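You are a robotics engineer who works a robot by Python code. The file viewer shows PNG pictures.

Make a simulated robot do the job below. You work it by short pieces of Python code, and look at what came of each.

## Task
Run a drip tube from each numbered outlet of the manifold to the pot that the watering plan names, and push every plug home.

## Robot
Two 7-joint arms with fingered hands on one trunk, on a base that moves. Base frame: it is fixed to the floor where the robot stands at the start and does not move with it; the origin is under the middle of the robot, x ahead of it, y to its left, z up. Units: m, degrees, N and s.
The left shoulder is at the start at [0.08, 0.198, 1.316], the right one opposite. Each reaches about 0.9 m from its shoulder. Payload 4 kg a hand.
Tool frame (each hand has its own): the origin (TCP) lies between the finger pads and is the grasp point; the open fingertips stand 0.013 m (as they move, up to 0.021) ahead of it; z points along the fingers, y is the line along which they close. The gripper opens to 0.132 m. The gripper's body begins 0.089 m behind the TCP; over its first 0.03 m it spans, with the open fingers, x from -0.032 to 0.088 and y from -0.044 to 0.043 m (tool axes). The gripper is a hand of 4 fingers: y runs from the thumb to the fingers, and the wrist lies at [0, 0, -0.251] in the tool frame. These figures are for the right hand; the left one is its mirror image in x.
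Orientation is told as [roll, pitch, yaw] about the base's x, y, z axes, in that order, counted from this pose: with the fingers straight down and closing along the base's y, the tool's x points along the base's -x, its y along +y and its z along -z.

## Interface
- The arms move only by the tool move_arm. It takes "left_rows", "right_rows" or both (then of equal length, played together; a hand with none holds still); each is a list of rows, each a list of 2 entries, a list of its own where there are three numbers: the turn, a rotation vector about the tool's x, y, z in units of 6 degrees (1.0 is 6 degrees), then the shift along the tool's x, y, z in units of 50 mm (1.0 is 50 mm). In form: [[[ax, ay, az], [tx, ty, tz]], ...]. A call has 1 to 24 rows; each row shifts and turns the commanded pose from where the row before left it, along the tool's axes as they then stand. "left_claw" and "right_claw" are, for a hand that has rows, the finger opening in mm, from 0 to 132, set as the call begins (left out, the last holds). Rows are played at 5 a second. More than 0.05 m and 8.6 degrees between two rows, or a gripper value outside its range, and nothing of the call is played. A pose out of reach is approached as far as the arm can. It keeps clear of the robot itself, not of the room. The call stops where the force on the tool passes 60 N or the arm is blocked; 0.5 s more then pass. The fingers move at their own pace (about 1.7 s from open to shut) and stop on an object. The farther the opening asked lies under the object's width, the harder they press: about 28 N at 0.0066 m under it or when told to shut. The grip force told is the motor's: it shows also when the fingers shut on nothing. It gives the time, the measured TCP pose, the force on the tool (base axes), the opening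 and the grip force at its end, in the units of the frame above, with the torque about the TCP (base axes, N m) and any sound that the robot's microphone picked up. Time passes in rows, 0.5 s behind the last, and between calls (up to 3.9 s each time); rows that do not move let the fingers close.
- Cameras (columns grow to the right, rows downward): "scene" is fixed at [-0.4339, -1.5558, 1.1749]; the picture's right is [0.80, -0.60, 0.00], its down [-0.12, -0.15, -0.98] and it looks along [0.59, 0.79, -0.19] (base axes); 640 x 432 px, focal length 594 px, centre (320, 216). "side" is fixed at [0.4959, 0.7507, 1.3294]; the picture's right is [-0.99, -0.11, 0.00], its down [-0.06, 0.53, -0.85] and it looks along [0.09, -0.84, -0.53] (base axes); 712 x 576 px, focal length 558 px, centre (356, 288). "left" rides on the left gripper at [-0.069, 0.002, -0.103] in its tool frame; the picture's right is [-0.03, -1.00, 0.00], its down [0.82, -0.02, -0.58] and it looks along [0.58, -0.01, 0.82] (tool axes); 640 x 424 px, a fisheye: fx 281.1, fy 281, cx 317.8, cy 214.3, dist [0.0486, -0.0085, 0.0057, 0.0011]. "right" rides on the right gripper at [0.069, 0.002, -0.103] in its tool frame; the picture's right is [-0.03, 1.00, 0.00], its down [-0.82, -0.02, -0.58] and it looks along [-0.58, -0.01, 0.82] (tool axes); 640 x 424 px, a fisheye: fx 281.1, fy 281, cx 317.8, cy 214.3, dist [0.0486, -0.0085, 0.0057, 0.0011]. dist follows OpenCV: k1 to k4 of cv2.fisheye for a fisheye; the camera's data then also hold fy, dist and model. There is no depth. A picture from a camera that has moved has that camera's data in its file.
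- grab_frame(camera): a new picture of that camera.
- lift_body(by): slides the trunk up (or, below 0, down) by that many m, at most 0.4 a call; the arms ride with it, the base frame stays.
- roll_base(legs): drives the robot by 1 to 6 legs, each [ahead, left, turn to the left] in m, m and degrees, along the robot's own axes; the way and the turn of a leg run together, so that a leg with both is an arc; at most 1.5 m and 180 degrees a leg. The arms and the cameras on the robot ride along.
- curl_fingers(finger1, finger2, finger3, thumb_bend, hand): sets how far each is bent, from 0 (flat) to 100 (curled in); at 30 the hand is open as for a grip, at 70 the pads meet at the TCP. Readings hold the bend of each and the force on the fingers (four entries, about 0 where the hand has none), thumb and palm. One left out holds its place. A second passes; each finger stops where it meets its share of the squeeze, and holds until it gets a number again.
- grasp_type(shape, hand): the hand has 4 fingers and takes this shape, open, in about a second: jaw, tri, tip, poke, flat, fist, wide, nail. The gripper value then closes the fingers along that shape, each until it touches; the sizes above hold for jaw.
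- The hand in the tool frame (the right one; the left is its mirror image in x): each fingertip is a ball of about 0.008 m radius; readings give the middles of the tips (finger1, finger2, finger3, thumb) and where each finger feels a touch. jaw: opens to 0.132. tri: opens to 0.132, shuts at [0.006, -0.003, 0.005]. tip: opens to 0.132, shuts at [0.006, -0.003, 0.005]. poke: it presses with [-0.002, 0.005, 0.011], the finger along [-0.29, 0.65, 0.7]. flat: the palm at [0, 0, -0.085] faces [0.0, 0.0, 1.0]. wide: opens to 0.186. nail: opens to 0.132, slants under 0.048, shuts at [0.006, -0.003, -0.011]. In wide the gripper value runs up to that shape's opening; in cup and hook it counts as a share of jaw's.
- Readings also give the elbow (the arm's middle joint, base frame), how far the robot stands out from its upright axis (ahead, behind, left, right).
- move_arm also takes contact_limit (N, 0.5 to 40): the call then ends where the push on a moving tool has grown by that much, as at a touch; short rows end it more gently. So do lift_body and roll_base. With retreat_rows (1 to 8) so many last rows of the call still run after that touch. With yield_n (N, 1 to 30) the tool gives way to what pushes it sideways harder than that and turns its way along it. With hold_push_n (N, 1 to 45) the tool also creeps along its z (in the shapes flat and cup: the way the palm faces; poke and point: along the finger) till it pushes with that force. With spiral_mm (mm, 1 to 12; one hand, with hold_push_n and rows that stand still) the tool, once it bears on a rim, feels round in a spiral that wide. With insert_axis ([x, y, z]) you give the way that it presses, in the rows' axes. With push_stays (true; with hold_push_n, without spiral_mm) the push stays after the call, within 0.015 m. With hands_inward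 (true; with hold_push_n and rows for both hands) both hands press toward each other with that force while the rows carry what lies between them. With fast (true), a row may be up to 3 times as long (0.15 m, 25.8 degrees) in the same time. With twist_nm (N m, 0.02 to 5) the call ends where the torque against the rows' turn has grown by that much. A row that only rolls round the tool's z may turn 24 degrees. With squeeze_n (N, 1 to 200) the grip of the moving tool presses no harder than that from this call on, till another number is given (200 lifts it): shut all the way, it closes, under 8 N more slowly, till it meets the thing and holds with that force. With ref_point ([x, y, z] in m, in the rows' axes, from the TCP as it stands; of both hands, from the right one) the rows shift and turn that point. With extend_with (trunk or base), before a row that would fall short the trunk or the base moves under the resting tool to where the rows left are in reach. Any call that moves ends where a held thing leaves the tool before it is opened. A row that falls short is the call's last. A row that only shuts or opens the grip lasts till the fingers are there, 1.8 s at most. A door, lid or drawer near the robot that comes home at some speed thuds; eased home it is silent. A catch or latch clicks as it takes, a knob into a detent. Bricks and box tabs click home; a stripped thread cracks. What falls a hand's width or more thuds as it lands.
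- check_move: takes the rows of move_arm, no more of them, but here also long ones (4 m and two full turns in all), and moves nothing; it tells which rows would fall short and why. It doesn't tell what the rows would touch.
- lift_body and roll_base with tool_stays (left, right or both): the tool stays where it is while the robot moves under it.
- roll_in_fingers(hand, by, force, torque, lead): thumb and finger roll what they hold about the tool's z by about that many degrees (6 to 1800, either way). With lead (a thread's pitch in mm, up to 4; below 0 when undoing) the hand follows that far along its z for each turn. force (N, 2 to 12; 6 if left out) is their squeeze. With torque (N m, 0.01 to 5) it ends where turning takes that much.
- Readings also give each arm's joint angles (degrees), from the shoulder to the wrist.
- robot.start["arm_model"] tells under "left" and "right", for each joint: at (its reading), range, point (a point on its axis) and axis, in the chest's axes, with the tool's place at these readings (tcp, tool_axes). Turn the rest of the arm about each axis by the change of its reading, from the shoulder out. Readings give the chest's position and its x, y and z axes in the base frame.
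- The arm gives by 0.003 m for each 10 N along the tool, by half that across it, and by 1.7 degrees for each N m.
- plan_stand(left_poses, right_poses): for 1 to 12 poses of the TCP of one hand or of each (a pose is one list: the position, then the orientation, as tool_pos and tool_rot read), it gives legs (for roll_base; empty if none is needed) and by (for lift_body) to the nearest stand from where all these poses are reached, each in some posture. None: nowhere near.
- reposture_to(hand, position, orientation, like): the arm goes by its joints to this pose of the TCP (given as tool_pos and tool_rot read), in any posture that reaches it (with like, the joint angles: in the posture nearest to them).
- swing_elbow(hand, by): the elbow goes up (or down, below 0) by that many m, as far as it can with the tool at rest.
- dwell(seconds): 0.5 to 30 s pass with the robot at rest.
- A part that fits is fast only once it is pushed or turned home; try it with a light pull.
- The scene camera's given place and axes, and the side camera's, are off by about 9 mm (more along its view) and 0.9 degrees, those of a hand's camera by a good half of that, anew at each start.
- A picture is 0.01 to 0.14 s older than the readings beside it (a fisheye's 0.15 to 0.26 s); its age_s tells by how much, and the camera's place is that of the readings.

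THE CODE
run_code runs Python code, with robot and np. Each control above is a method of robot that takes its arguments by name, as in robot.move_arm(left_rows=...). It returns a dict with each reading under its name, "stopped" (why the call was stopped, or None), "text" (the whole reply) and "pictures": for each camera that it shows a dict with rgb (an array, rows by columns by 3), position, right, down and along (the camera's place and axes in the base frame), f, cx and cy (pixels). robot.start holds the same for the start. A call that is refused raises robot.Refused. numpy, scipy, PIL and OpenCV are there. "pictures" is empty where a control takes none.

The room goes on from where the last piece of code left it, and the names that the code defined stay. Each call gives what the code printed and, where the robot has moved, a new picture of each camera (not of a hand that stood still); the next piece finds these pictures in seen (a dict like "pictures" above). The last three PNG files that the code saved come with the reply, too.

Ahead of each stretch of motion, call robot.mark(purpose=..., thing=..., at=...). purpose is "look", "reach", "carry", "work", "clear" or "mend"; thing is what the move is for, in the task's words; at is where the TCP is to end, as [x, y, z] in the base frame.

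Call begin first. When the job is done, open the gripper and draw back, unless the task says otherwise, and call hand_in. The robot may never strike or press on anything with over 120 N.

Request:
begin()

```text
The code runs in /workdir/runs/start0.
clock: 0.0
left_tool_pos: [0.4123, 0.4159, 0.9513]
left_tool_rot: [0.0, 0.1, 0.0]
left_contact_force: [-0.4, -0.3, 0.2]
left_wrist_torque: [0.02, 0.0, 0.01]
left_width: 0.1321
left_grasp_force: 0.1
left_shape: jaw
left_bend: [30.0, 30.0, 30.0, 30.0]
left_finger forces: [0.1, 0.0, 0.0, 0.0, 0.0, 0.0]
left_fingertips: [[-0.0173, 0.0738, 0.0048], [0.0181, 0.0742, 0.0049], [0.0182, -0.0743, 0.0053], [-0.0185, -0.0743, 0.0051]]
left_joint angles: [33.4, -17.1, 73.3, 61.9, 105.8, 163.9, 162.5]
left_elbow: [0.1724, 0.2551, 1.0893]
right_tool_pos: [0.2586, -0.4286, 0.9514]
right_tool_rot: [0.0, 0.1, -0.1]
right_contact_force: [0.1, -0.4, 0.4]
right_wrist_torque: [0.02, 0.02, -0.01]
right_width: 0.1322
right_grasp_force: 0.0
right_shape: jaw
right_bend: [30.0, 30.0, 30.0, 30.0]
right_finger forces: [0.0, 0.0, 0.0, 0.0, 0.1, 0.1]
right_fingertips: [[0.0174, 0.0746, 0.0048], [-0.0173, 0.0734, 0.0055], [-0.0179, -0.0738, 0.005], [0.019, -0.0748, 0.0047]]
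right_joint angles: [52.6, -48.3, 85.3, 81.1, 105.8, 163.9, -36.8]
right_elbow: [0.0838, -0.1996, 1.0918]
trunk travel left (down, up): [-0.725, 0.115]
robot x, y, heading: [0.002, 0.0019, -0.1]
stands out: [0.507, 0.275, 0.499, 0.511]
chest position: [0.0012, 0.0001, 1.3159]
chest axes: [[1.0, 0.0, -0.0011], [0.0, 1.0, -0.0002], [0.0011, 0.0002, 1.0]]
at 0 s; pictures: scene, right, left, side
```

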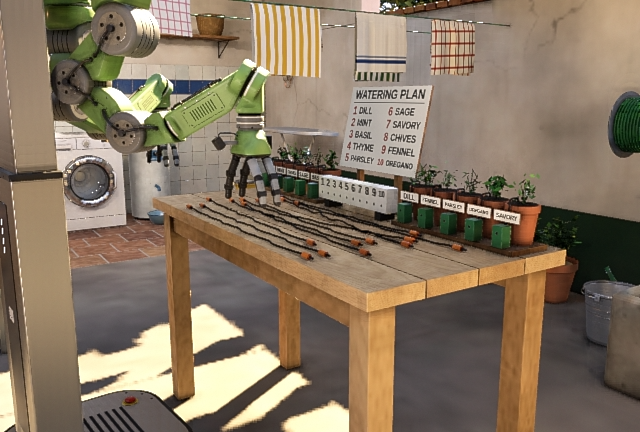

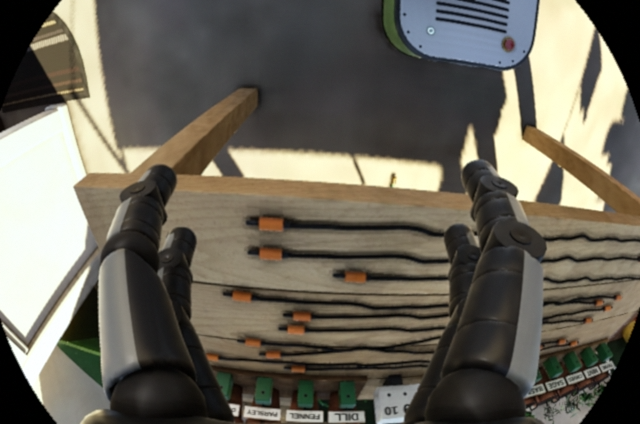

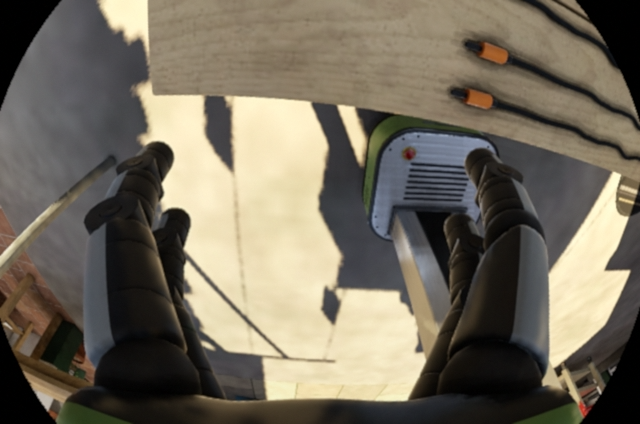

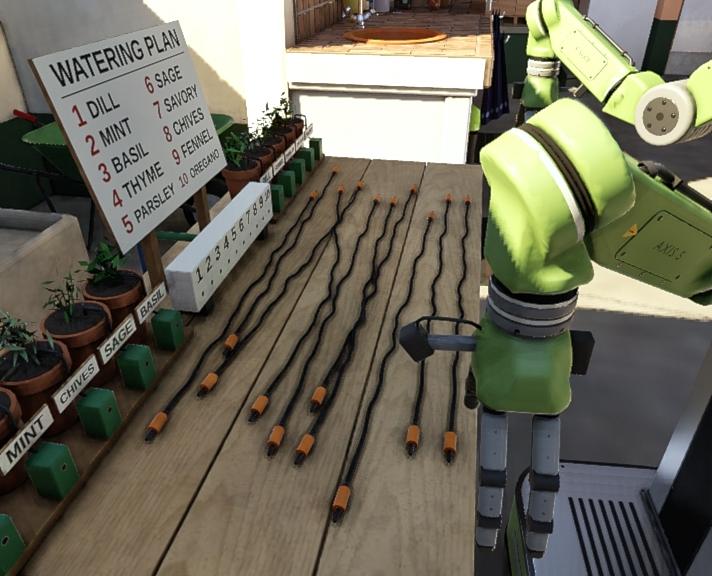

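```python
from PIL import Image
import cv2, json
S=robot.start
print(S.keys())
for k,p in S['pictures'].items():
    print(k,{a:(b if a!='rgb' else b.shape) for a,b in p.items()})
print(S['arm_model'])
def crop(p,box,s,name):
    im=Image.fromarray(p['rgb'] if isinstance(p,dict) else p).crop(box)
    im=im.resize((int(im.width*s),int(im.height*s)),Image.LANCZOS); im.save(name)
P0=S['pictures']
crop(P0['scene'],(140,70,580,320),3.2,'a.png')
crop(P0['side'],(0,100,500,576),2.6,'b.png')
crop(P0['right'],(60,150,640,424),2.5,'c.png')
```

```text
dict_keys(['stopped', 'text', 'clock', 'left_tool_pos', 'left_tool_rot', 'left_contact_force', 'left_wrist_torque', 'left_width', 'left_grasp_force', 'left_shape', 'left_bend', 'left_finger forces', 'left_fingertips', 'left_joint angles', 'left_elbow', 'right_tool_pos', 'right_tool_rot', 'right_contact_force', 'right_wrist_torque', 'right_width', 'right_grasp_force', 'right_shape', 'right_bend', 'right_finger forces', 'right_fingertips', 'right_joint angles', 'right_elbow', 'trunk travel left (down, up)', 'robot x, y, heading', 'stands out', 'chest position', 'chest axes', 'pictures', 'arm_model'])
scene {'position': array([-0.4339, -1.5558,  1.1749]), 'right': array([ 0.8007, -0.599 ,  0.    ]), 'down': array([-0.1159, -0.1549, -0.9811]), 'along': array([ 0.5877,  0.7856, -0.1935]), 'f': 593.5, 'cx': 320.0, 'cy': 216.0, 'age_s': 0.052, 'rgb': (432, 640, 3)}
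right {'position': array([ 0.1903, -0.4257,  1.0539]), 'right': array([ 2.480e-02,  9.997e-01, -5.000e-04]), 'down': array([ 0.8168, -0.02  ,  0.5765]), 'along': array([ 0.5764, -0.0148, -0.817 ]), 'f': 281.1, 'cx': 317.8, 'cy': 214.3, 'fy': 281.0, 'dist': array([ 0.0486, -0.0085,  0.0057,  0.0011]), 'model': 'fisheye', 'age_s': 0.166, 'rgb': (424, 640, 3)}
left {'position': array([0.4814, 0.419 , 1.0547]), 'right': array([ 0.0275, -0.9996,  0.001 ]), 'down': array([-0.815 , -0.0219,  0.579 ]), 'along': array([-0.5787, -0.0167, -0.8154]), 'f': 281.1, 'cx': 317.8, 'cy': 214.3, 'fy': 281.0, 'dist': array([ 0.0486, -0.0085,  0.0057,  0.0011]), 'model': 'fisheye', 'age_s': 0.202, 'rgb': (424, 640, 3)}
side {'position': array([0.4959, 0.7507, 1.3294]), 'right': array([-0.9942, -0.1072,  0.    ]), 'down': array([-0.0571,  0.5291, -0.8466]), 'along': array([ 0.0908, -0.8417, -0.5322]), 'f': 557.8, 'cx': 356.0, 'cy': 288.0, 'age_s': 0.098, 'rgb': (576, 712, 3)}
{'left': {'at': [33.35, -17.09, 73.26, 61.88, 105.82, 163.87, 162.47], 'range': [[-107.0, 107.0], [-66.0, 124.0], [-26.0, 95.0], [2.0, 147.0], [-164.0, 164.0], [-164.0, 164.0], [-172.0, 172.0]], 'point': [[0.0784, 0.1973, 0.1003], [0.0785, 0.1973, 0.0003], [0.0375, 0.1702, -0.1603], [0.1708, 0.2579, -0.2237], [0.2569, 0.3146, -0.2095], [0.4098, 0.4153, -0.1118], [0.4099, 0.4153, -0.1818]], 'axis': [[-0.0011, -0.0002, 1.0], [0.5498, -0.8353, 0.0005], [0.5498, -0.8353, 0.0005], [0.5498, -0.8353, 0.0005], [-0.7367, -0.4851, -0.471], [-0.8263, -0.2609, 0.4992], [-0.0011, -0.0002, 1.0]], 'slides': [False, False, False, False, False, False, False], 'tcp': [0.4101, 0.4153, -0.3631], 'tool_axes': [[-1.0, 0.0, -0.0011], [0.0, 1.0, 0.0002], [0.0011, 0.0002, -1.0]]}, 'right': {'at': [52.6, -48.27, 85.26, 81.05, 105.82, 163.86, -36.78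], 'range': [[-107.0, 107.0], [-66.0, 124.0], [-26.0, 95.0], [2.0, 147.0], [-164.0, 164.0], [-164.0, 164.0], [-172.0, 172.0]], 'point': [[0.0784, -0.1978, 0.1002], [0.0785, -0.1978, 0.0002], [0.0025, -0.0982, -0.1117], [0.0815, -0.2013, -0.224], [0.1441, -0.2832, -0.2099], [0.2552, -0.4287, -0.1122], [0.2553, -0.4287, -0.1822]], 'axis': [[0.0011, 0.0002, -1.0], [-0.7944, -0.6074, -0.001], [-0.7944, -0.6074, -0.001], [-0.7944, -0.6074, -0.001], [0.5356, -0.7012, 0.4706], [0.6942, -0.5183, -0.4995], [0.0011, 0.0001, -1.0]], 'slides': [False, False, False, False, False, False, False], 'tcp': [0.2555, -0.4287, -0.3636], 'tool_axes': [[-1.0, 0.0, -0.0011], [-0.0001, 1.0, 0.0001], [0.0011, 0.0001, -1.0]]}}
at 0 s; pictures: a.png, b.png, c.png
```

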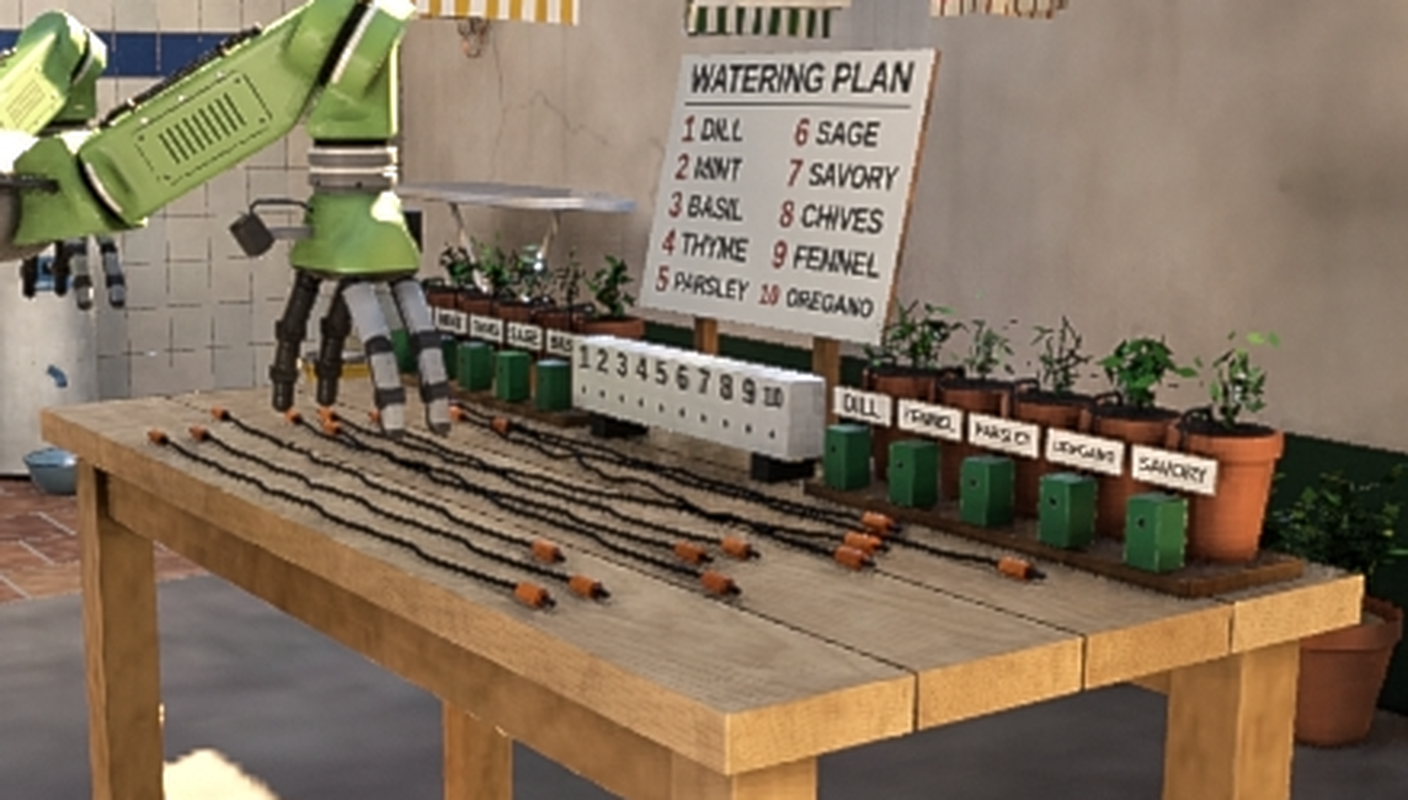

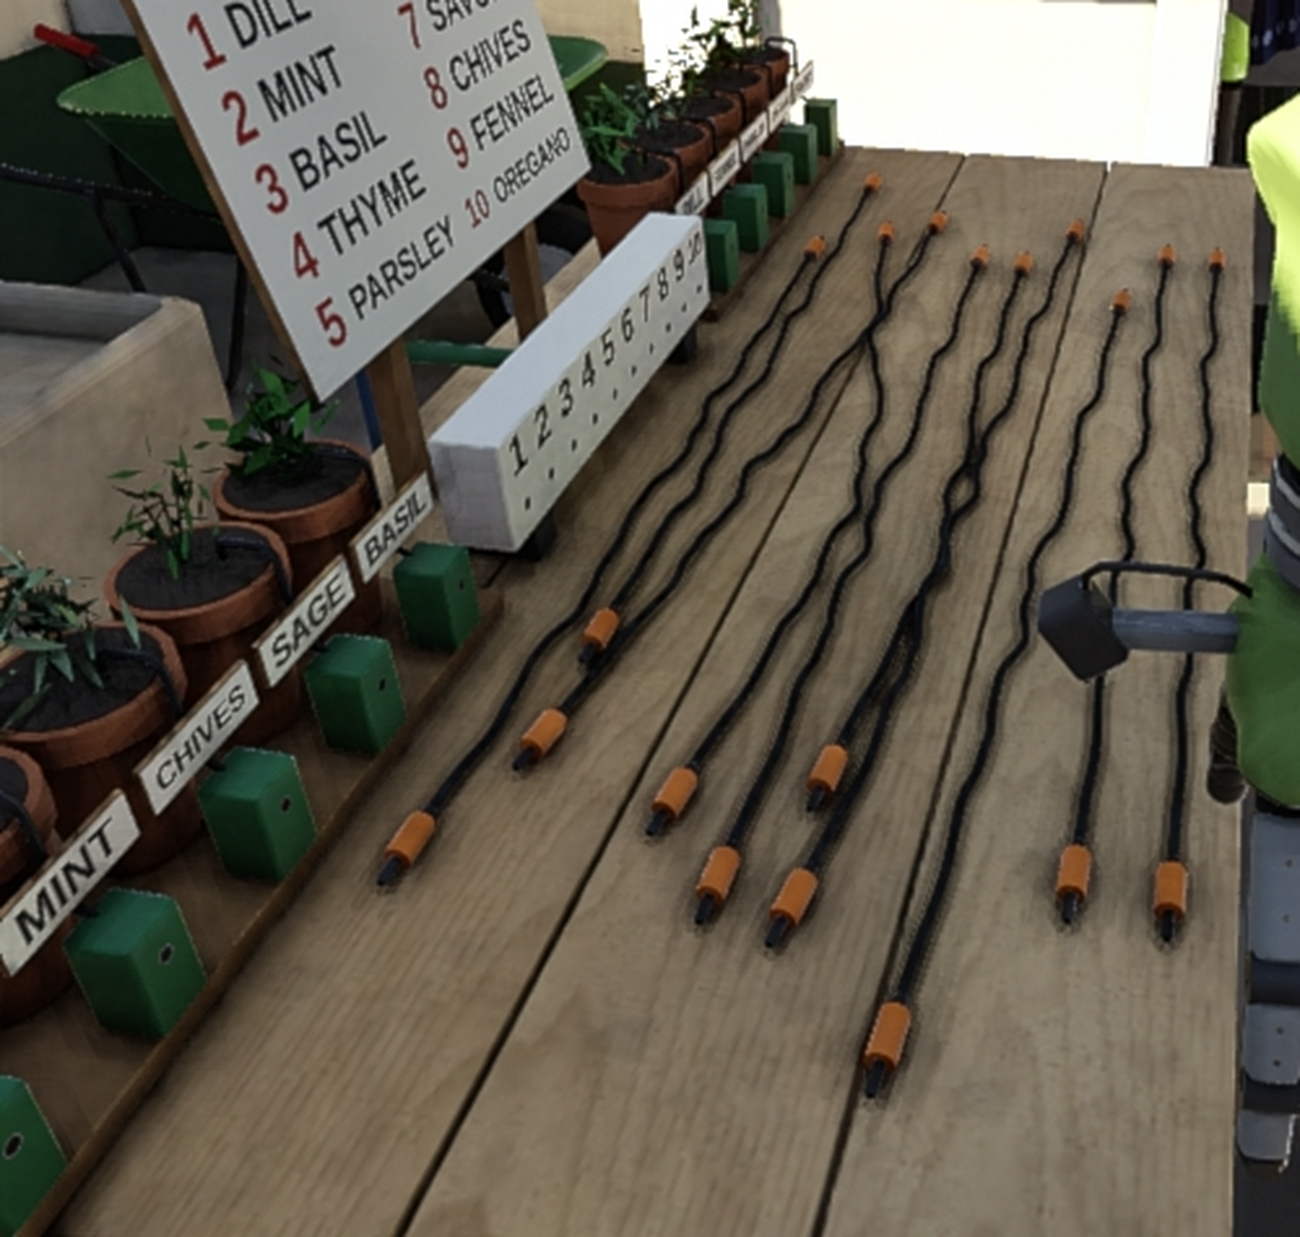

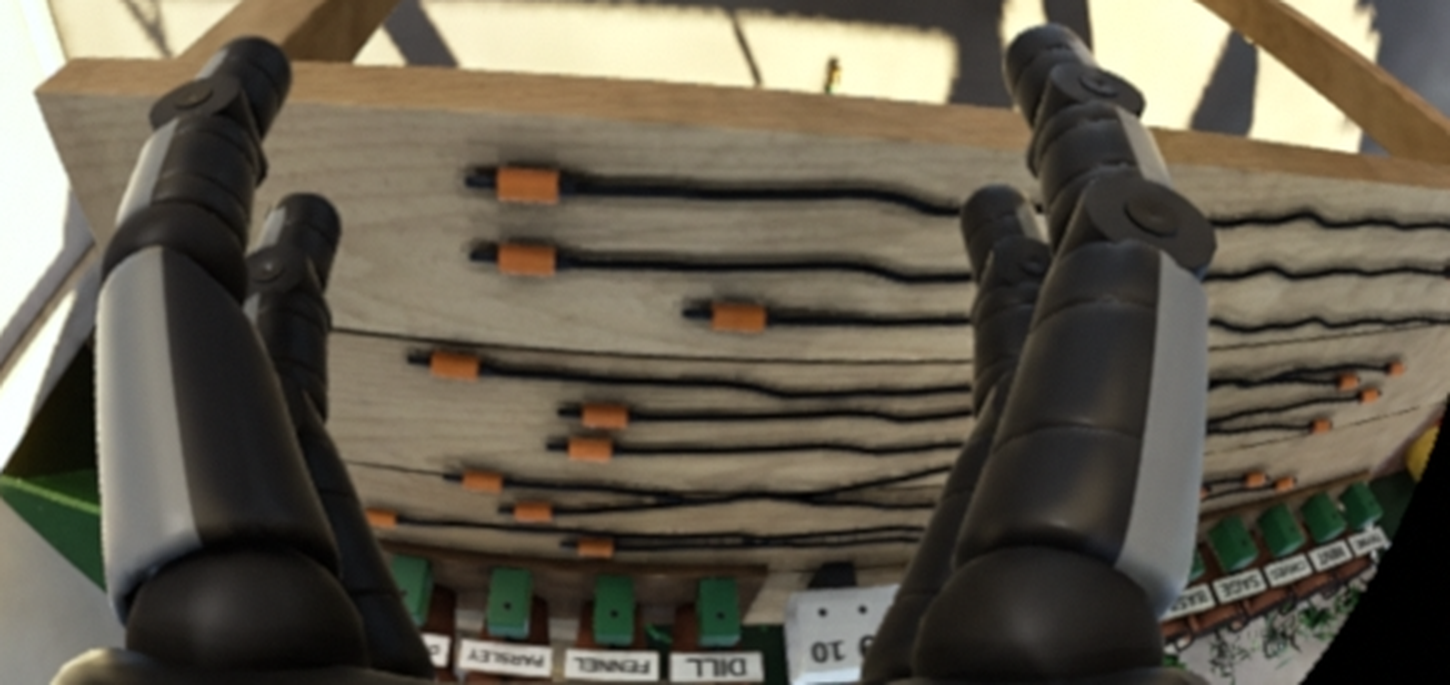

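```python
from scipy.spatial.transform import Rotation as Rot
from scipy import ndimage as ndi, optimize as opt
from PIL import ImageDraw
np.set_printoptions(precision=4,suppress=True,linewidth=160)
def camR(p):
    M=np.array([p['right'],p['down'],p['along']]).T
    U,_,Vt=np.linalg.svd(M); return U@Vt
def proj(p,X):
    X=np.atleast_2d(X); c=(X-p['position'])@camR(p)
    if p.get('model')=='fisheye':
        r=np.hypot(c[:,0],c[:,1]); th=np.arctan2(r,c[:,2]); k=p['dist']
        td=th*(1+k[0]*th**2+k[1]*th**4+k[2]*th**6+k[3]*th**8); s=td/np.maximum(r,1e-12)
        return np.c_[p['f']*c[:,0]*s+p['cx'],p['fy']*c[:,1]*s+p['cy']]
    return np.c_[p['f']*c[:,0]/c[:,2]+p['cx'],p['f']*c[:,1]/c[:,2]+p['cy']]
def ray(p,uv):
    uv=np.atleast_2d(np.array(uv,float))
    a=(uv[:,0]-p['cx'])/p['f']; b=(uv[:,1]-p['cy'])/p.get('fy',p['f'])
    if p.get('model')=='fisheye':
        td=np.hypot(a,b); th=td.copy(); k=p['dist']
        for _ in range(12):
            f=th*(1+k[0]*th**2+k[1]*th**4+k[2]*th**6+k[3]*th**8)-td
            th-=f/(1+3*k[0]*th**2+5*k[1]*th**4+7*k[2]*th**6+9*k[3]*th**8)
        s=np.sin(th)/np.maximum(td,1e-12); d=np.c_[a*s,b*s,np.cos(th)]
    else:
        d=np.c_[a,b,np.ones_like(a)]; d/=np.linalg.norm(d,axis=1)[:,None]
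    return d@camR(p).T
def onplane(p,uv,val,ax=2):
    d=ray(p,uv); t=(val-p['position'][ax])/d[:,ax]; return p['position']+d*t[:,None]
def tri(obs):
    A=np.zeros((3,3)); b=np.zeros(3)
    for p,uv in obs:
        d=ray(p,uv)[0]; M=np.eye(3)-np.outer(d,d); A+=M; b+=M@p['position']
    X=np.linalg.solve(A,b); return X,[ (proj(p,X)[0]-uv).round(1) for p,uv in obs]
def orange(rgb,smin=130,vmin=70):
    h=cv2.cvtColor(rgb,cv2.COLOR_RGB2HSV)
    return (h[...,0]>=5)&(h[...,0]<=17)&(h[...,1]>smin)&(h[...,2]>vmin)
def blobs(m,amin=8,amax=3000):
    l,n=ndi.label(m); out=[]
    for i in range(1,n+1):
        ys,xs=np.nonzero(l==i)
        if amin<=len(xs)<=amax: out.append((xs.mean(),ys.mean(),len(xs)))
    return out
def gcrop(p,box,s,name,step=10,pts=None,gamma=1.0):
    a=p['rgb'] if isinstance(p,dict) else p
    if gamma!=1: a=(255*(a/255.)**gamma).astype(np.uint8)
    im=Image.fromarray(a).crop(box); im=im.resize((int(im.width*s),int(im.height*s)),Image.BICUBIC)
    d=ImageDraw.Draw(im)
    if step:
      for x in range((box[0]//step+1)*step,box[2],step):
        X=(x-box[0]+.5)*s; d.line([(X,0),(X,6)],fill=(255,255,0)); d.text((X-8,7),str(x),fill=(255,255,0))
      for y in range((box[1]//step+1)*step,box[3],step):
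        Y=(y-box[1]+.5)*s; d.line([(0,Y),(6,Y)],fill=(255,255,0)); d.text((8,Y-5),str(y),fill=(255,255,0))
    if pts is not None:
        for q in pts:
            X=(q[0]-box[0]+.5)*s; Y=(q[1]-box[1]+.5)*s
            d.line([(X-4,Y),(X+4,Y)],fill=(0,255,255)); d.line([(X,Y-4),(X,Y+4)],fill=(0,255,255))
    if name: im.save(name)
    return im
for k in P0:
    print(k,[tuple(np.round(b,1)) for b in blobs(orange(P0[k]['rgb'],165,100),6,600)])
gcrop(P0['side'],(150,160,330,330),7,'a.png')
gcrop(P0['scene'],(300,160,560,270),6,'b.png')
gcrop(P0['side'],(0,270,220,576),4,'c.png',20)
```

```text
scene [(np.float64(206.0), np.float64(26.9), np.float64(171.0)), (np.float64(214.6), np.float64(21.5), np.float64(38.0)), (np.float64(450.5), np.float64(31.0), np.float64(6.0)), (np.float64(454.0), np.float64(43.0), np.float64(7.0)), (np.float64(361.5), np.float64(174.3), np.float64(11.0)), (np.float64(492.8), np.float64(204.5), np.float64(22.0)), (np.float64(526.7), np.float64(224.6), np.float64(577.0)), (np.float64(492.2), np.float64(221.1), np.float64(14.0)), (np.float64(413.2), np.float64(232.9), np.float64(9.0)), (np.float64(172.1), np.float64(253.4), np.float64(70.0)), (np.float64(408.2), np.float64(239.6), np.float64(30.0)), (np.float64(368.5), np.float64(240.7), np.float64(13.0)), (np.float64(309.5), np.float64(242.0), np.float64(18.0)), (np.float64(354.8), np.float64(242.1), np.float64(18.0)), (np.float64(404.2), np.float64(243.7), np.float64(23.0)), (np.float64(218.7), np.float64(248.0), np.float64(28.0)), (np.float64(226.0), np.float64(250.4), np.float64(27.0)), (np.float64(456.3), np.float64(247.3), np.float64(24.0)), (np.float64(540.0), np.float64(247.6), np.float64(13.0)), (np.float64(232.8), np.float64(253.8), np.float64(57.0)), (np.float64(242.2), np.float64(253.7),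 np.float64(33.0)), (np.float64(362.8), np.float64(251.5), np.float64(22.0)), (np.float64(321.6), np.float64(252.6), np.float64(24.0)), (np.float64(181.5), np.float64(254.5), np.float64(8.0)), (np.float64(305.2), np.float64(254.9), np.float64(31.0)), (np.float64(252.7), np.float64(258.1), np.float64(27.0)), (np.float64(244.3), np.float64(262.3), np.float64(29.0)), (np.float64(524.0), np.float64(267.5), np.float64(10.0)), (np.float64(546.7), np.float64(271.5), np.float64(188.0)), (np.float64(478.3), np.float64(275.7), np.float64(20.0)), (np.float64(512.1), np.float64(279.1), np.float64(100.0)), (np.float64(550.2), np.float64(285.1), np.float64(184.0)), (np.float64(536.8), np.float64(282.6), np.float64(23.0)), (np.float64(425.8), np.float64(289.4), np.float64(19.0)), (np.float64(173.0), np.float64(288.5), np.float64(12.0)), (np.float64(507.6), np.float64(290.8), np.float64(16.0)), (np.float64(525.7), np.float64(290.8), np.float64(10.0)), (np.float64(536.1), np.float64(297.6), np.float64(119.0)), (np.float64(188.3), np.float64(294.5), np.float64(11.0)), (np.float64(283.2), np.float64(303.8), np.float64(172.0)), (np.float64(511.8), np.float64(303.1), np.float64(78.0)), (np.float64(528.4), np.float64(302.2), np.float64(16.0)), (np.float64(291.6), np.float64(333.5), np.float64(385.0)), (np.float64(525.0), np.float64(300.5), np.float64(6.0)), (np.float64(174.4), np.float64(308.0), np.float64(26.0)), (np.float64(296.7), np.float64(310.4), np.float64(9.0)), (np.float64(387.4), np.float64(308.2), np.float64(20.0)), (np.float64(376.2), np.float64(310.9), np.float64(15.0)), (np.float64(533.4), np.float64(311.9), np.float64(11.0)), (np.float64(188.7), np.float64(317.7), np.float64(21.0)), (np.float64(506.0), np.float64(318.8), np.float64(13.0)), (np.float64(522.7), np.float64(327.9),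 np.float64(51.0)), (np.float64(183.9), np.float64(317.7), np.float64(10.0)), (np.float64(175.2), np.float64(320.9), np.float64(13.0)), (np.float64(529.1), np.float64(321.8), np.float64(34.0)), (np.float64(183.1), np.float64(325.9), np.float64(34.0)), (np.float64(516.6), np.float64(327.2), np.float64(18.0)), (np.float64(282.8), np.float64(333.1), np.float64(55.0)), (np.float64(189.9), np.float64(328.6), np.float64(8.0)), (np.float64(178.0), np.float64(339.1), np.float64(49.0)), (np.float64(508.5), np.float64(334.2), np.float64(13.0)), (np.float64(185.9), np.float64(340.9), np.float64(44.0)), (np.float64(504.0), np.float64(347.0), np.float64(7.0)), (np.float64(281.6), np.float64(351.4), np.float64(14.0)), (np.float64(179.7), np.float64(353.3), np.float64(6.0)), (np.float64(183.8), np.float64(354.2), np.float64(6.0)), (np.float64(517.6), np.float64(357.6), np.float64(11.0)), (np.float64(188.8), np.float64(358.5), np.float64(8.0)), (np.float64(283.5), np.float64(360.9), np.float64(18.0)), (np.float64(177.6), np.float64(365.2), np.float64(20.0)), (np.float64(505.7), np.float64(364.0), np.float64(15.0)), (np.float64(184.0), np.float64(368.9), np.float64(18.0)), (np.float64(513.9), np.float64(371.3), np.float64(19.0)), (np.float64(191.0), np.float64(381.5), np.float64(11.0)), (np.float64(180.9), np.float64(384.1), np.float64(15.0)), (np.float64(502.2), np.float64(383.8), np.float64(17.0)), (np.float64(519.3), np.float64(386.9), np.float64(15.0)), (np.float64(510.0), np.float64(387.5), np.float64(8.0)), (np.float64(530.5), np.float64(389.9), np.float64(13.0)), (np.float64(520.9), np.float64(402.7), np.float64(23.0)), (np.float64(516.2), np.float64(410.1), np.float64(75.0)), (np.float64(525.7), np.float64(408.3), np.float64(37.0)), (np.float64(531.9), np.float64(404.4), np.float64(28.0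)), (np.float64(502.4), np.float64(411.8), np.float64(16.0)), (np.float64(513.3), np.float64(418.2), np.float64(6.0)), (np.float64(532.0), np.float64(419.0), np.float64(7.0)), (np.float64(528.0), np.float64(421.4), np.float64(21.0)), (np.float64(504.3), np.float64(424.9), np.float64(23.0)), (np.float64(510.1), np.float64(427.1), np.float64(9.0)), (np.float64(516.1), np.float64(428.8), np.float64(9.0)), (np.float64(525.9), np.float64(429.5), np.float64(43.0))]
right [(np.float64(270.5), np.float64(223.1), np.float64(216.0)), (np.float64(269.9), np.float64(253.2), np.float64(146.0)), (np.float64(355.4), np.float64(276.9), np.float64(120.0)), (np.float64(241.1), np.float64(296.2), np.float64(94.0)), (np.float64(598.5), np.float64(301.5), np.float64(6.0)), (np.float64(607.5), np.float64(307.0), np.float64(6.0)), (np.float64(301.7), np.float64(316.1), np.float64(55.0)), (np.float64(295.4), np.float64(328.7), np.float64(74.0)), (np.float64(252.5), np.float64(341.8), np.float64(47.0)), (np.float64(561.7), np.float64(340.6), np.float64(7.0)), (np.float64(273.1), np.float64(354.3), np.float64(42.0)), (np.float64(212.1), np.float64(356.5), np.float64(30.0)), (np.float64(297.5), np.float64(368.8), np.float64(13.0))]
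left [(np.float64(494.0), np.float64(53.4), np.float64(276.0)), (np.float64(479.4), np.float64(98.7), np.float64(252.0)), (np.float64(579.8), np.float64(404.3), np.float64(6.0))]
side [(np.float64(410.3), np.float64(34.0), np.float64(464.0)), (np.float64(365.9), np.float64(33.1), np.float64(200.0)), (np.float64(438.6), np.float64(39.5), np.float64(26.0)), (np.float64(358.5), np.float64(39.5), np.float64(12.0)), (np.float64(407.1), np.float64(42.6), np.float64(56.0)), (np.float64(335.6), np.float64(169.5), np.float64(8.0)), (np.float64(360.8), np.float64(184.5), np.float64(10.0)), (np.float64(313.8), np.float64(194.3), np.float64(12.0)), (np.float64(467.9), np.float64(198.4), np.float64(7.0)), (np.float64(393.2), np.float64(200.4), np.float64(8.0)), (np.float64(431.0), np.float64(214.5), np.float64(8.0)), (np.float64(231.5), np.float64(340.4), np.float64(72.0)), (np.float64(209.6), np.float64(380.6), np.float64(95.0)), (np.float64(319.0), np.float64(394.0), np.float64(88.0)), (np.float64(260.0), np.float64(403.4), np.float64(99.0)), (np.float64(158.5), np.float64(421.2), np.float64(132.0)), (np.float64(276.8), np.float64(434.4), np.float64(119.0)), (np.float64(413.0), np.float64(433.9), np.float64(108.0)), (np.float64(449.9), np.float64(439.9), np.float64(125.0)), (np.float64(305.4), np.float64(443.6), np.float64(127.0)), (np.float64(341.7), np.float64(496.4), np.float64(159.0))]
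at 0 s; pictures: a.png, b.png, c.png
```

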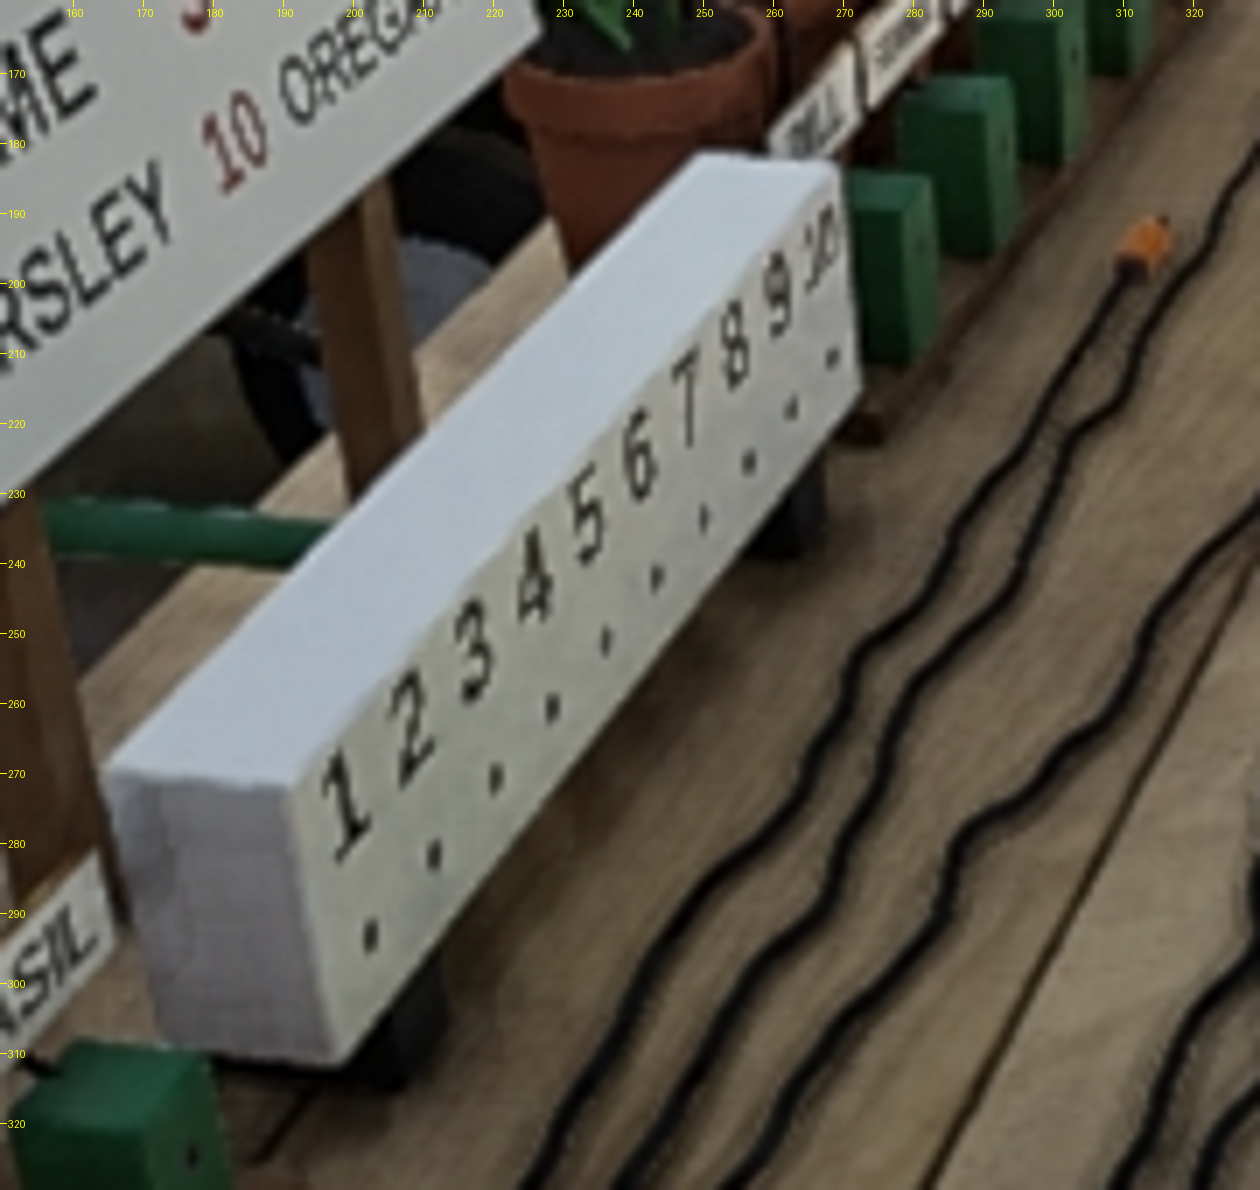

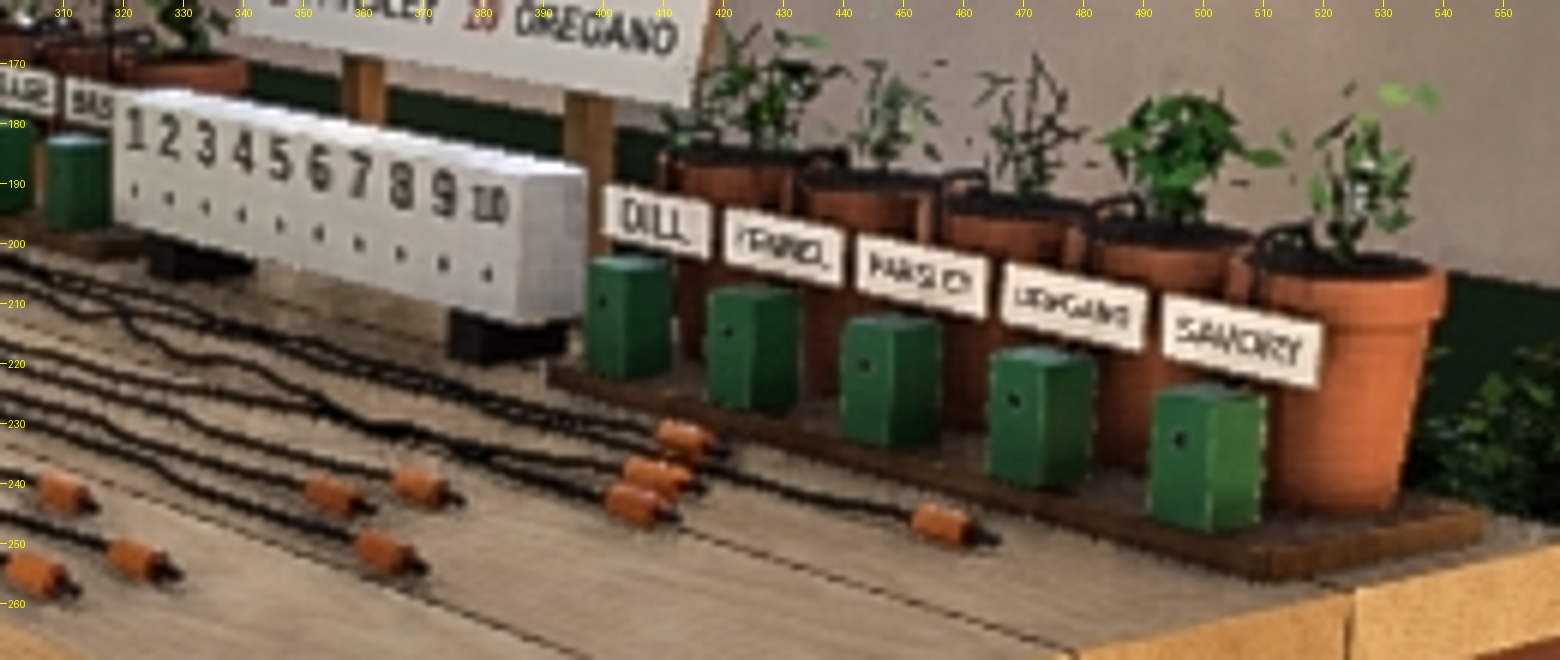

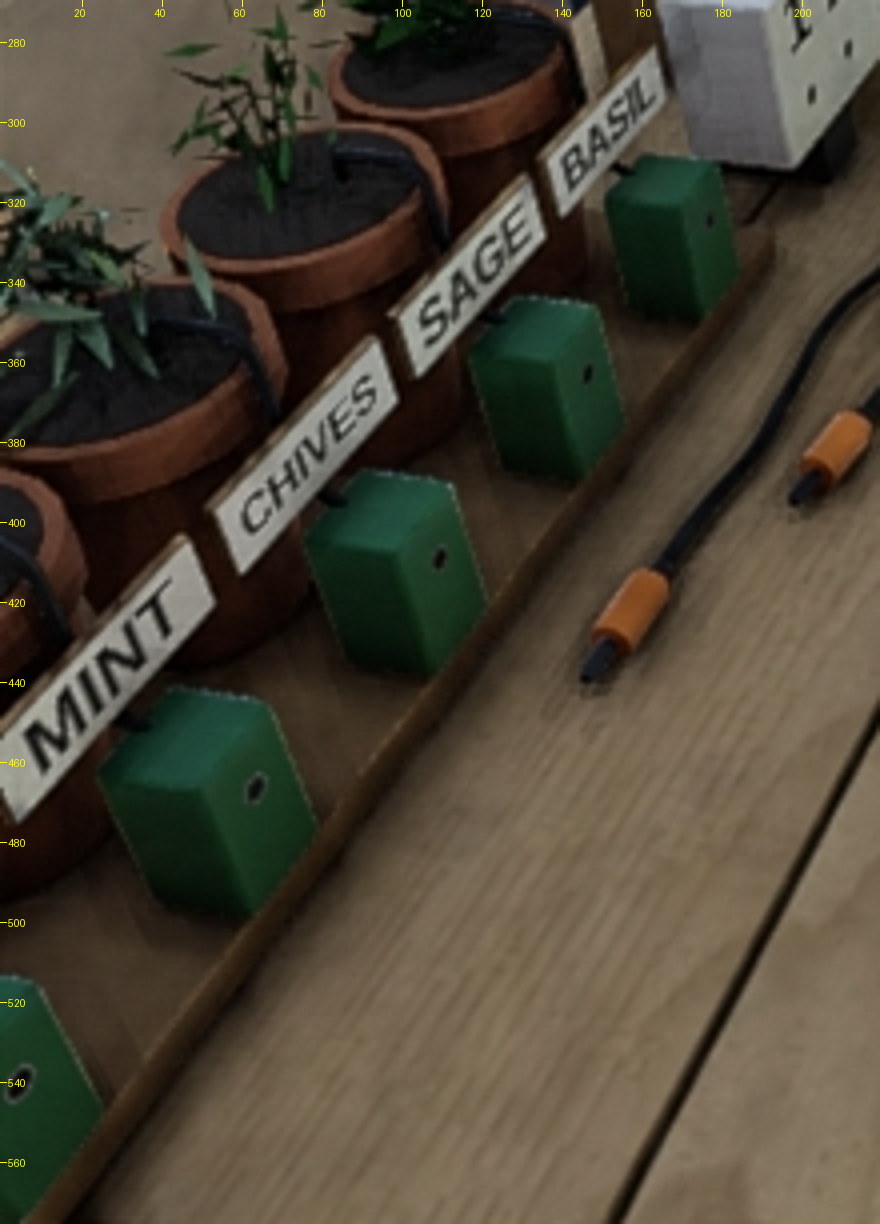

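```python
f7=lambda X,Y:(150+X/7-.5,160+Y/7-.5)
f6=lambda X,Y:(300+X/6-.5,160+Y/6-.5)
f4=lambda X,Y:(X/4-.5,270+Y/4-.5)
sideH=[f7(*q) for q in [(370,936),(434,855),(495,779),(552,708),(605,641),(656,578),(703,519),(749,463),(792,409),(832,358)]]
sceneH=[f6(*q) for q in [(134,190),(169,198),(205,207),(242,215),(279,225),(319,234),(360,244),(401,254),(443,263),(487,274)]]
for a,b in zip(sideH,sceneH): print(*tri([(P0['side'],a),(P0['scene'],b)]))
for k in ['side','right','left']:
    print(k,[tuple(float(v) for v in np.round(b,1)) for b in blobs(orange(P0[k]['rgb'],125,70),6,600) if (k!='side' or (b[1]>160 and b[0]>140))])
print(tri([(P0['side'],(449.9,441.5)),(P0['left'],(479.4,98.7))]))
print(tri([(P0['side'],(413,435.5)),(P0['left'],(494,53.4))]))
print(tri([(P0['side'],(467.9,199.4)),(P0['right'],(270.5,223.5)),(P0['scene'],(305.6,254.7))]))
gcrop(P0['side'],(290,160,480,230),7,'a.png')
gcrop(P0['right'],(180,200,430,424),5.5,'b.png')
gcrop(P0['left'],(430,20,560,130),9,'c.png')
```

```text
[0.7983 0.072  0.8671] [array([3.2, 4.7]), array([ 1.5, -1.9])]
[0.7963 0.0367 0.8667] [array([2.8, 4.3]), array([ 1.4, -1.9])]
[0.7941 0.001  0.866 ] [array([2.6, 4. ]), array([ 1.3, -1.8])]
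[ 0.7918 -0.0344  0.8658] [array([2.3, 3.6]), array([ 1.2, -1.7])]
[ 0.7894 -0.0697  0.8651] [array([2.2, 3.5]), array([ 1.2, -1.8])]
[ 0.7872 -0.1058  0.8646] [array([1.9, 3.1]), array([ 1.1, -1.6])]
[ 0.7851 -0.1417  0.864 ] [array([1.7, 2.9]), array([ 1.1, -1.6])]
[ 0.7824 -0.1773  0.8635] [array([1.5, 2.6]), array([ 1. , -1.5])]
[ 0.7798 -0.2126  0.8636] [array([1.3, 2.4]), array([ 0.9, -1.4])]
[ 0.7773 -0.2484  0.8632] [array([1.2, 2.3]), array([ 0.9, -1.4])]
side [(335.4, 169.7, 28.0), (244.5, 173.6, 135.0), (360.9, 184.4, 34.0), (340.6, 188.1, 29.0), (414.0, 188.2, 26.0), (313.9, 194.4, 37.0), (448.6, 197.5, 20.0), (377.0, 197.8, 20.0), (467.5, 198.6, 19.0), (393.2, 200.2, 26.0), (431.3, 214.8, 25.0), (231.0, 340.4, 122.0), (209.7, 380.4, 160.0), (318.9, 394.0, 148.0), (260.4, 403.5, 162.0), (158.5, 421.2, 195.0), (276.6, 434.6, 201.0), (413.0, 434.0, 175.0), (449.8, 439.7, 177.0), (305.4, 443.6, 204.0), (341.5, 496.4, 246.0)]
right [(248.1, 98.1, 8.0), (245.7, 113.1, 13.0), (534.7, 209.2, 35.0), (548.3, 209.1, 29.0), (591.7, 214.6, 256.0), (565.5, 211.0, 6.0), (617.3, 216.0, 9.0), (270.3, 223.3, 305.0), (270.1, 253.3, 240.0), (355.0, 276.5, 207.0), (241.2, 296.0, 164.0), (618.1, 296.8, 18.0), (599.0, 301.9, 29.0), (607.5, 307.1, 28.0), (301.6, 316.7, 147.0), (588.2, 319.8, 30.0), (633.0, 319.4, 7.0), (295.3, 329.1, 141.0), (252.5, 341.9, 122.0), (561.5, 340.9, 28.0), (573.2, 342.8, 26.0), (272.7, 354.1, 107.0), (211.8, 356.4, 89.0), (298.1, 369.4, 74.0), (601.2, 376.3, 12.0), (584.9, 382.5, 24.0), (566.9, 388.8, 29.0), (547.1, 395.7, 29.0), (527.9, 400.9, 10.0), (291.6, 406.3, 11.0), (251.6, 421.9, 22.0)]
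left [(494.0, 53.4, 423.0), (479.4, 98.5, 366.0), (405.0, 156.5, 6.0), (9.3, 279.2, 6.0), (3.9, 287.3, 10.0), (27.1, 302.1, 16.0), (31.4, 306.1, 10.0), (45.6, 313.1, 40.0), (39.7, 317.0, 86.0), (25.4, 313.8, 15.0), (80.6, 358.9, 41.0), (32.2, 372.0, 95.0), (88.1, 369.3, 35.0), (54.6, 370.4, 21.0), (62.9, 373.9, 9.0), (71.2, 377.2, 16.0), (89.3, 377.3, 10.0), (51.8, 380.8, 44.0), (82.6, 382.2, 19.0), (87.9, 383.2, 16.0), (67.2, 387.4, 65.0), (584.6, 392.7, 31.0), (580.7, 408.6, 36.0), (52.8, 413.8, 48.0)]
(array([0.4378, 0.2623, 0.8045]), [array([-4.3,  0.6]), array([-0.1,  5.4])])
(array([0.4834, 0.2703, 0.8218]), [array([-4. , -1.5]), array([-2.5,  5.1])])
(array([ 0.3577, -0.4693,  0.8202]), [array([ 4.5, -1. ]), array([ 9.1, -6.4]), array([ 7.2, -1.1])])
at 0 s; pictures: a.png, b.png, c.png
```

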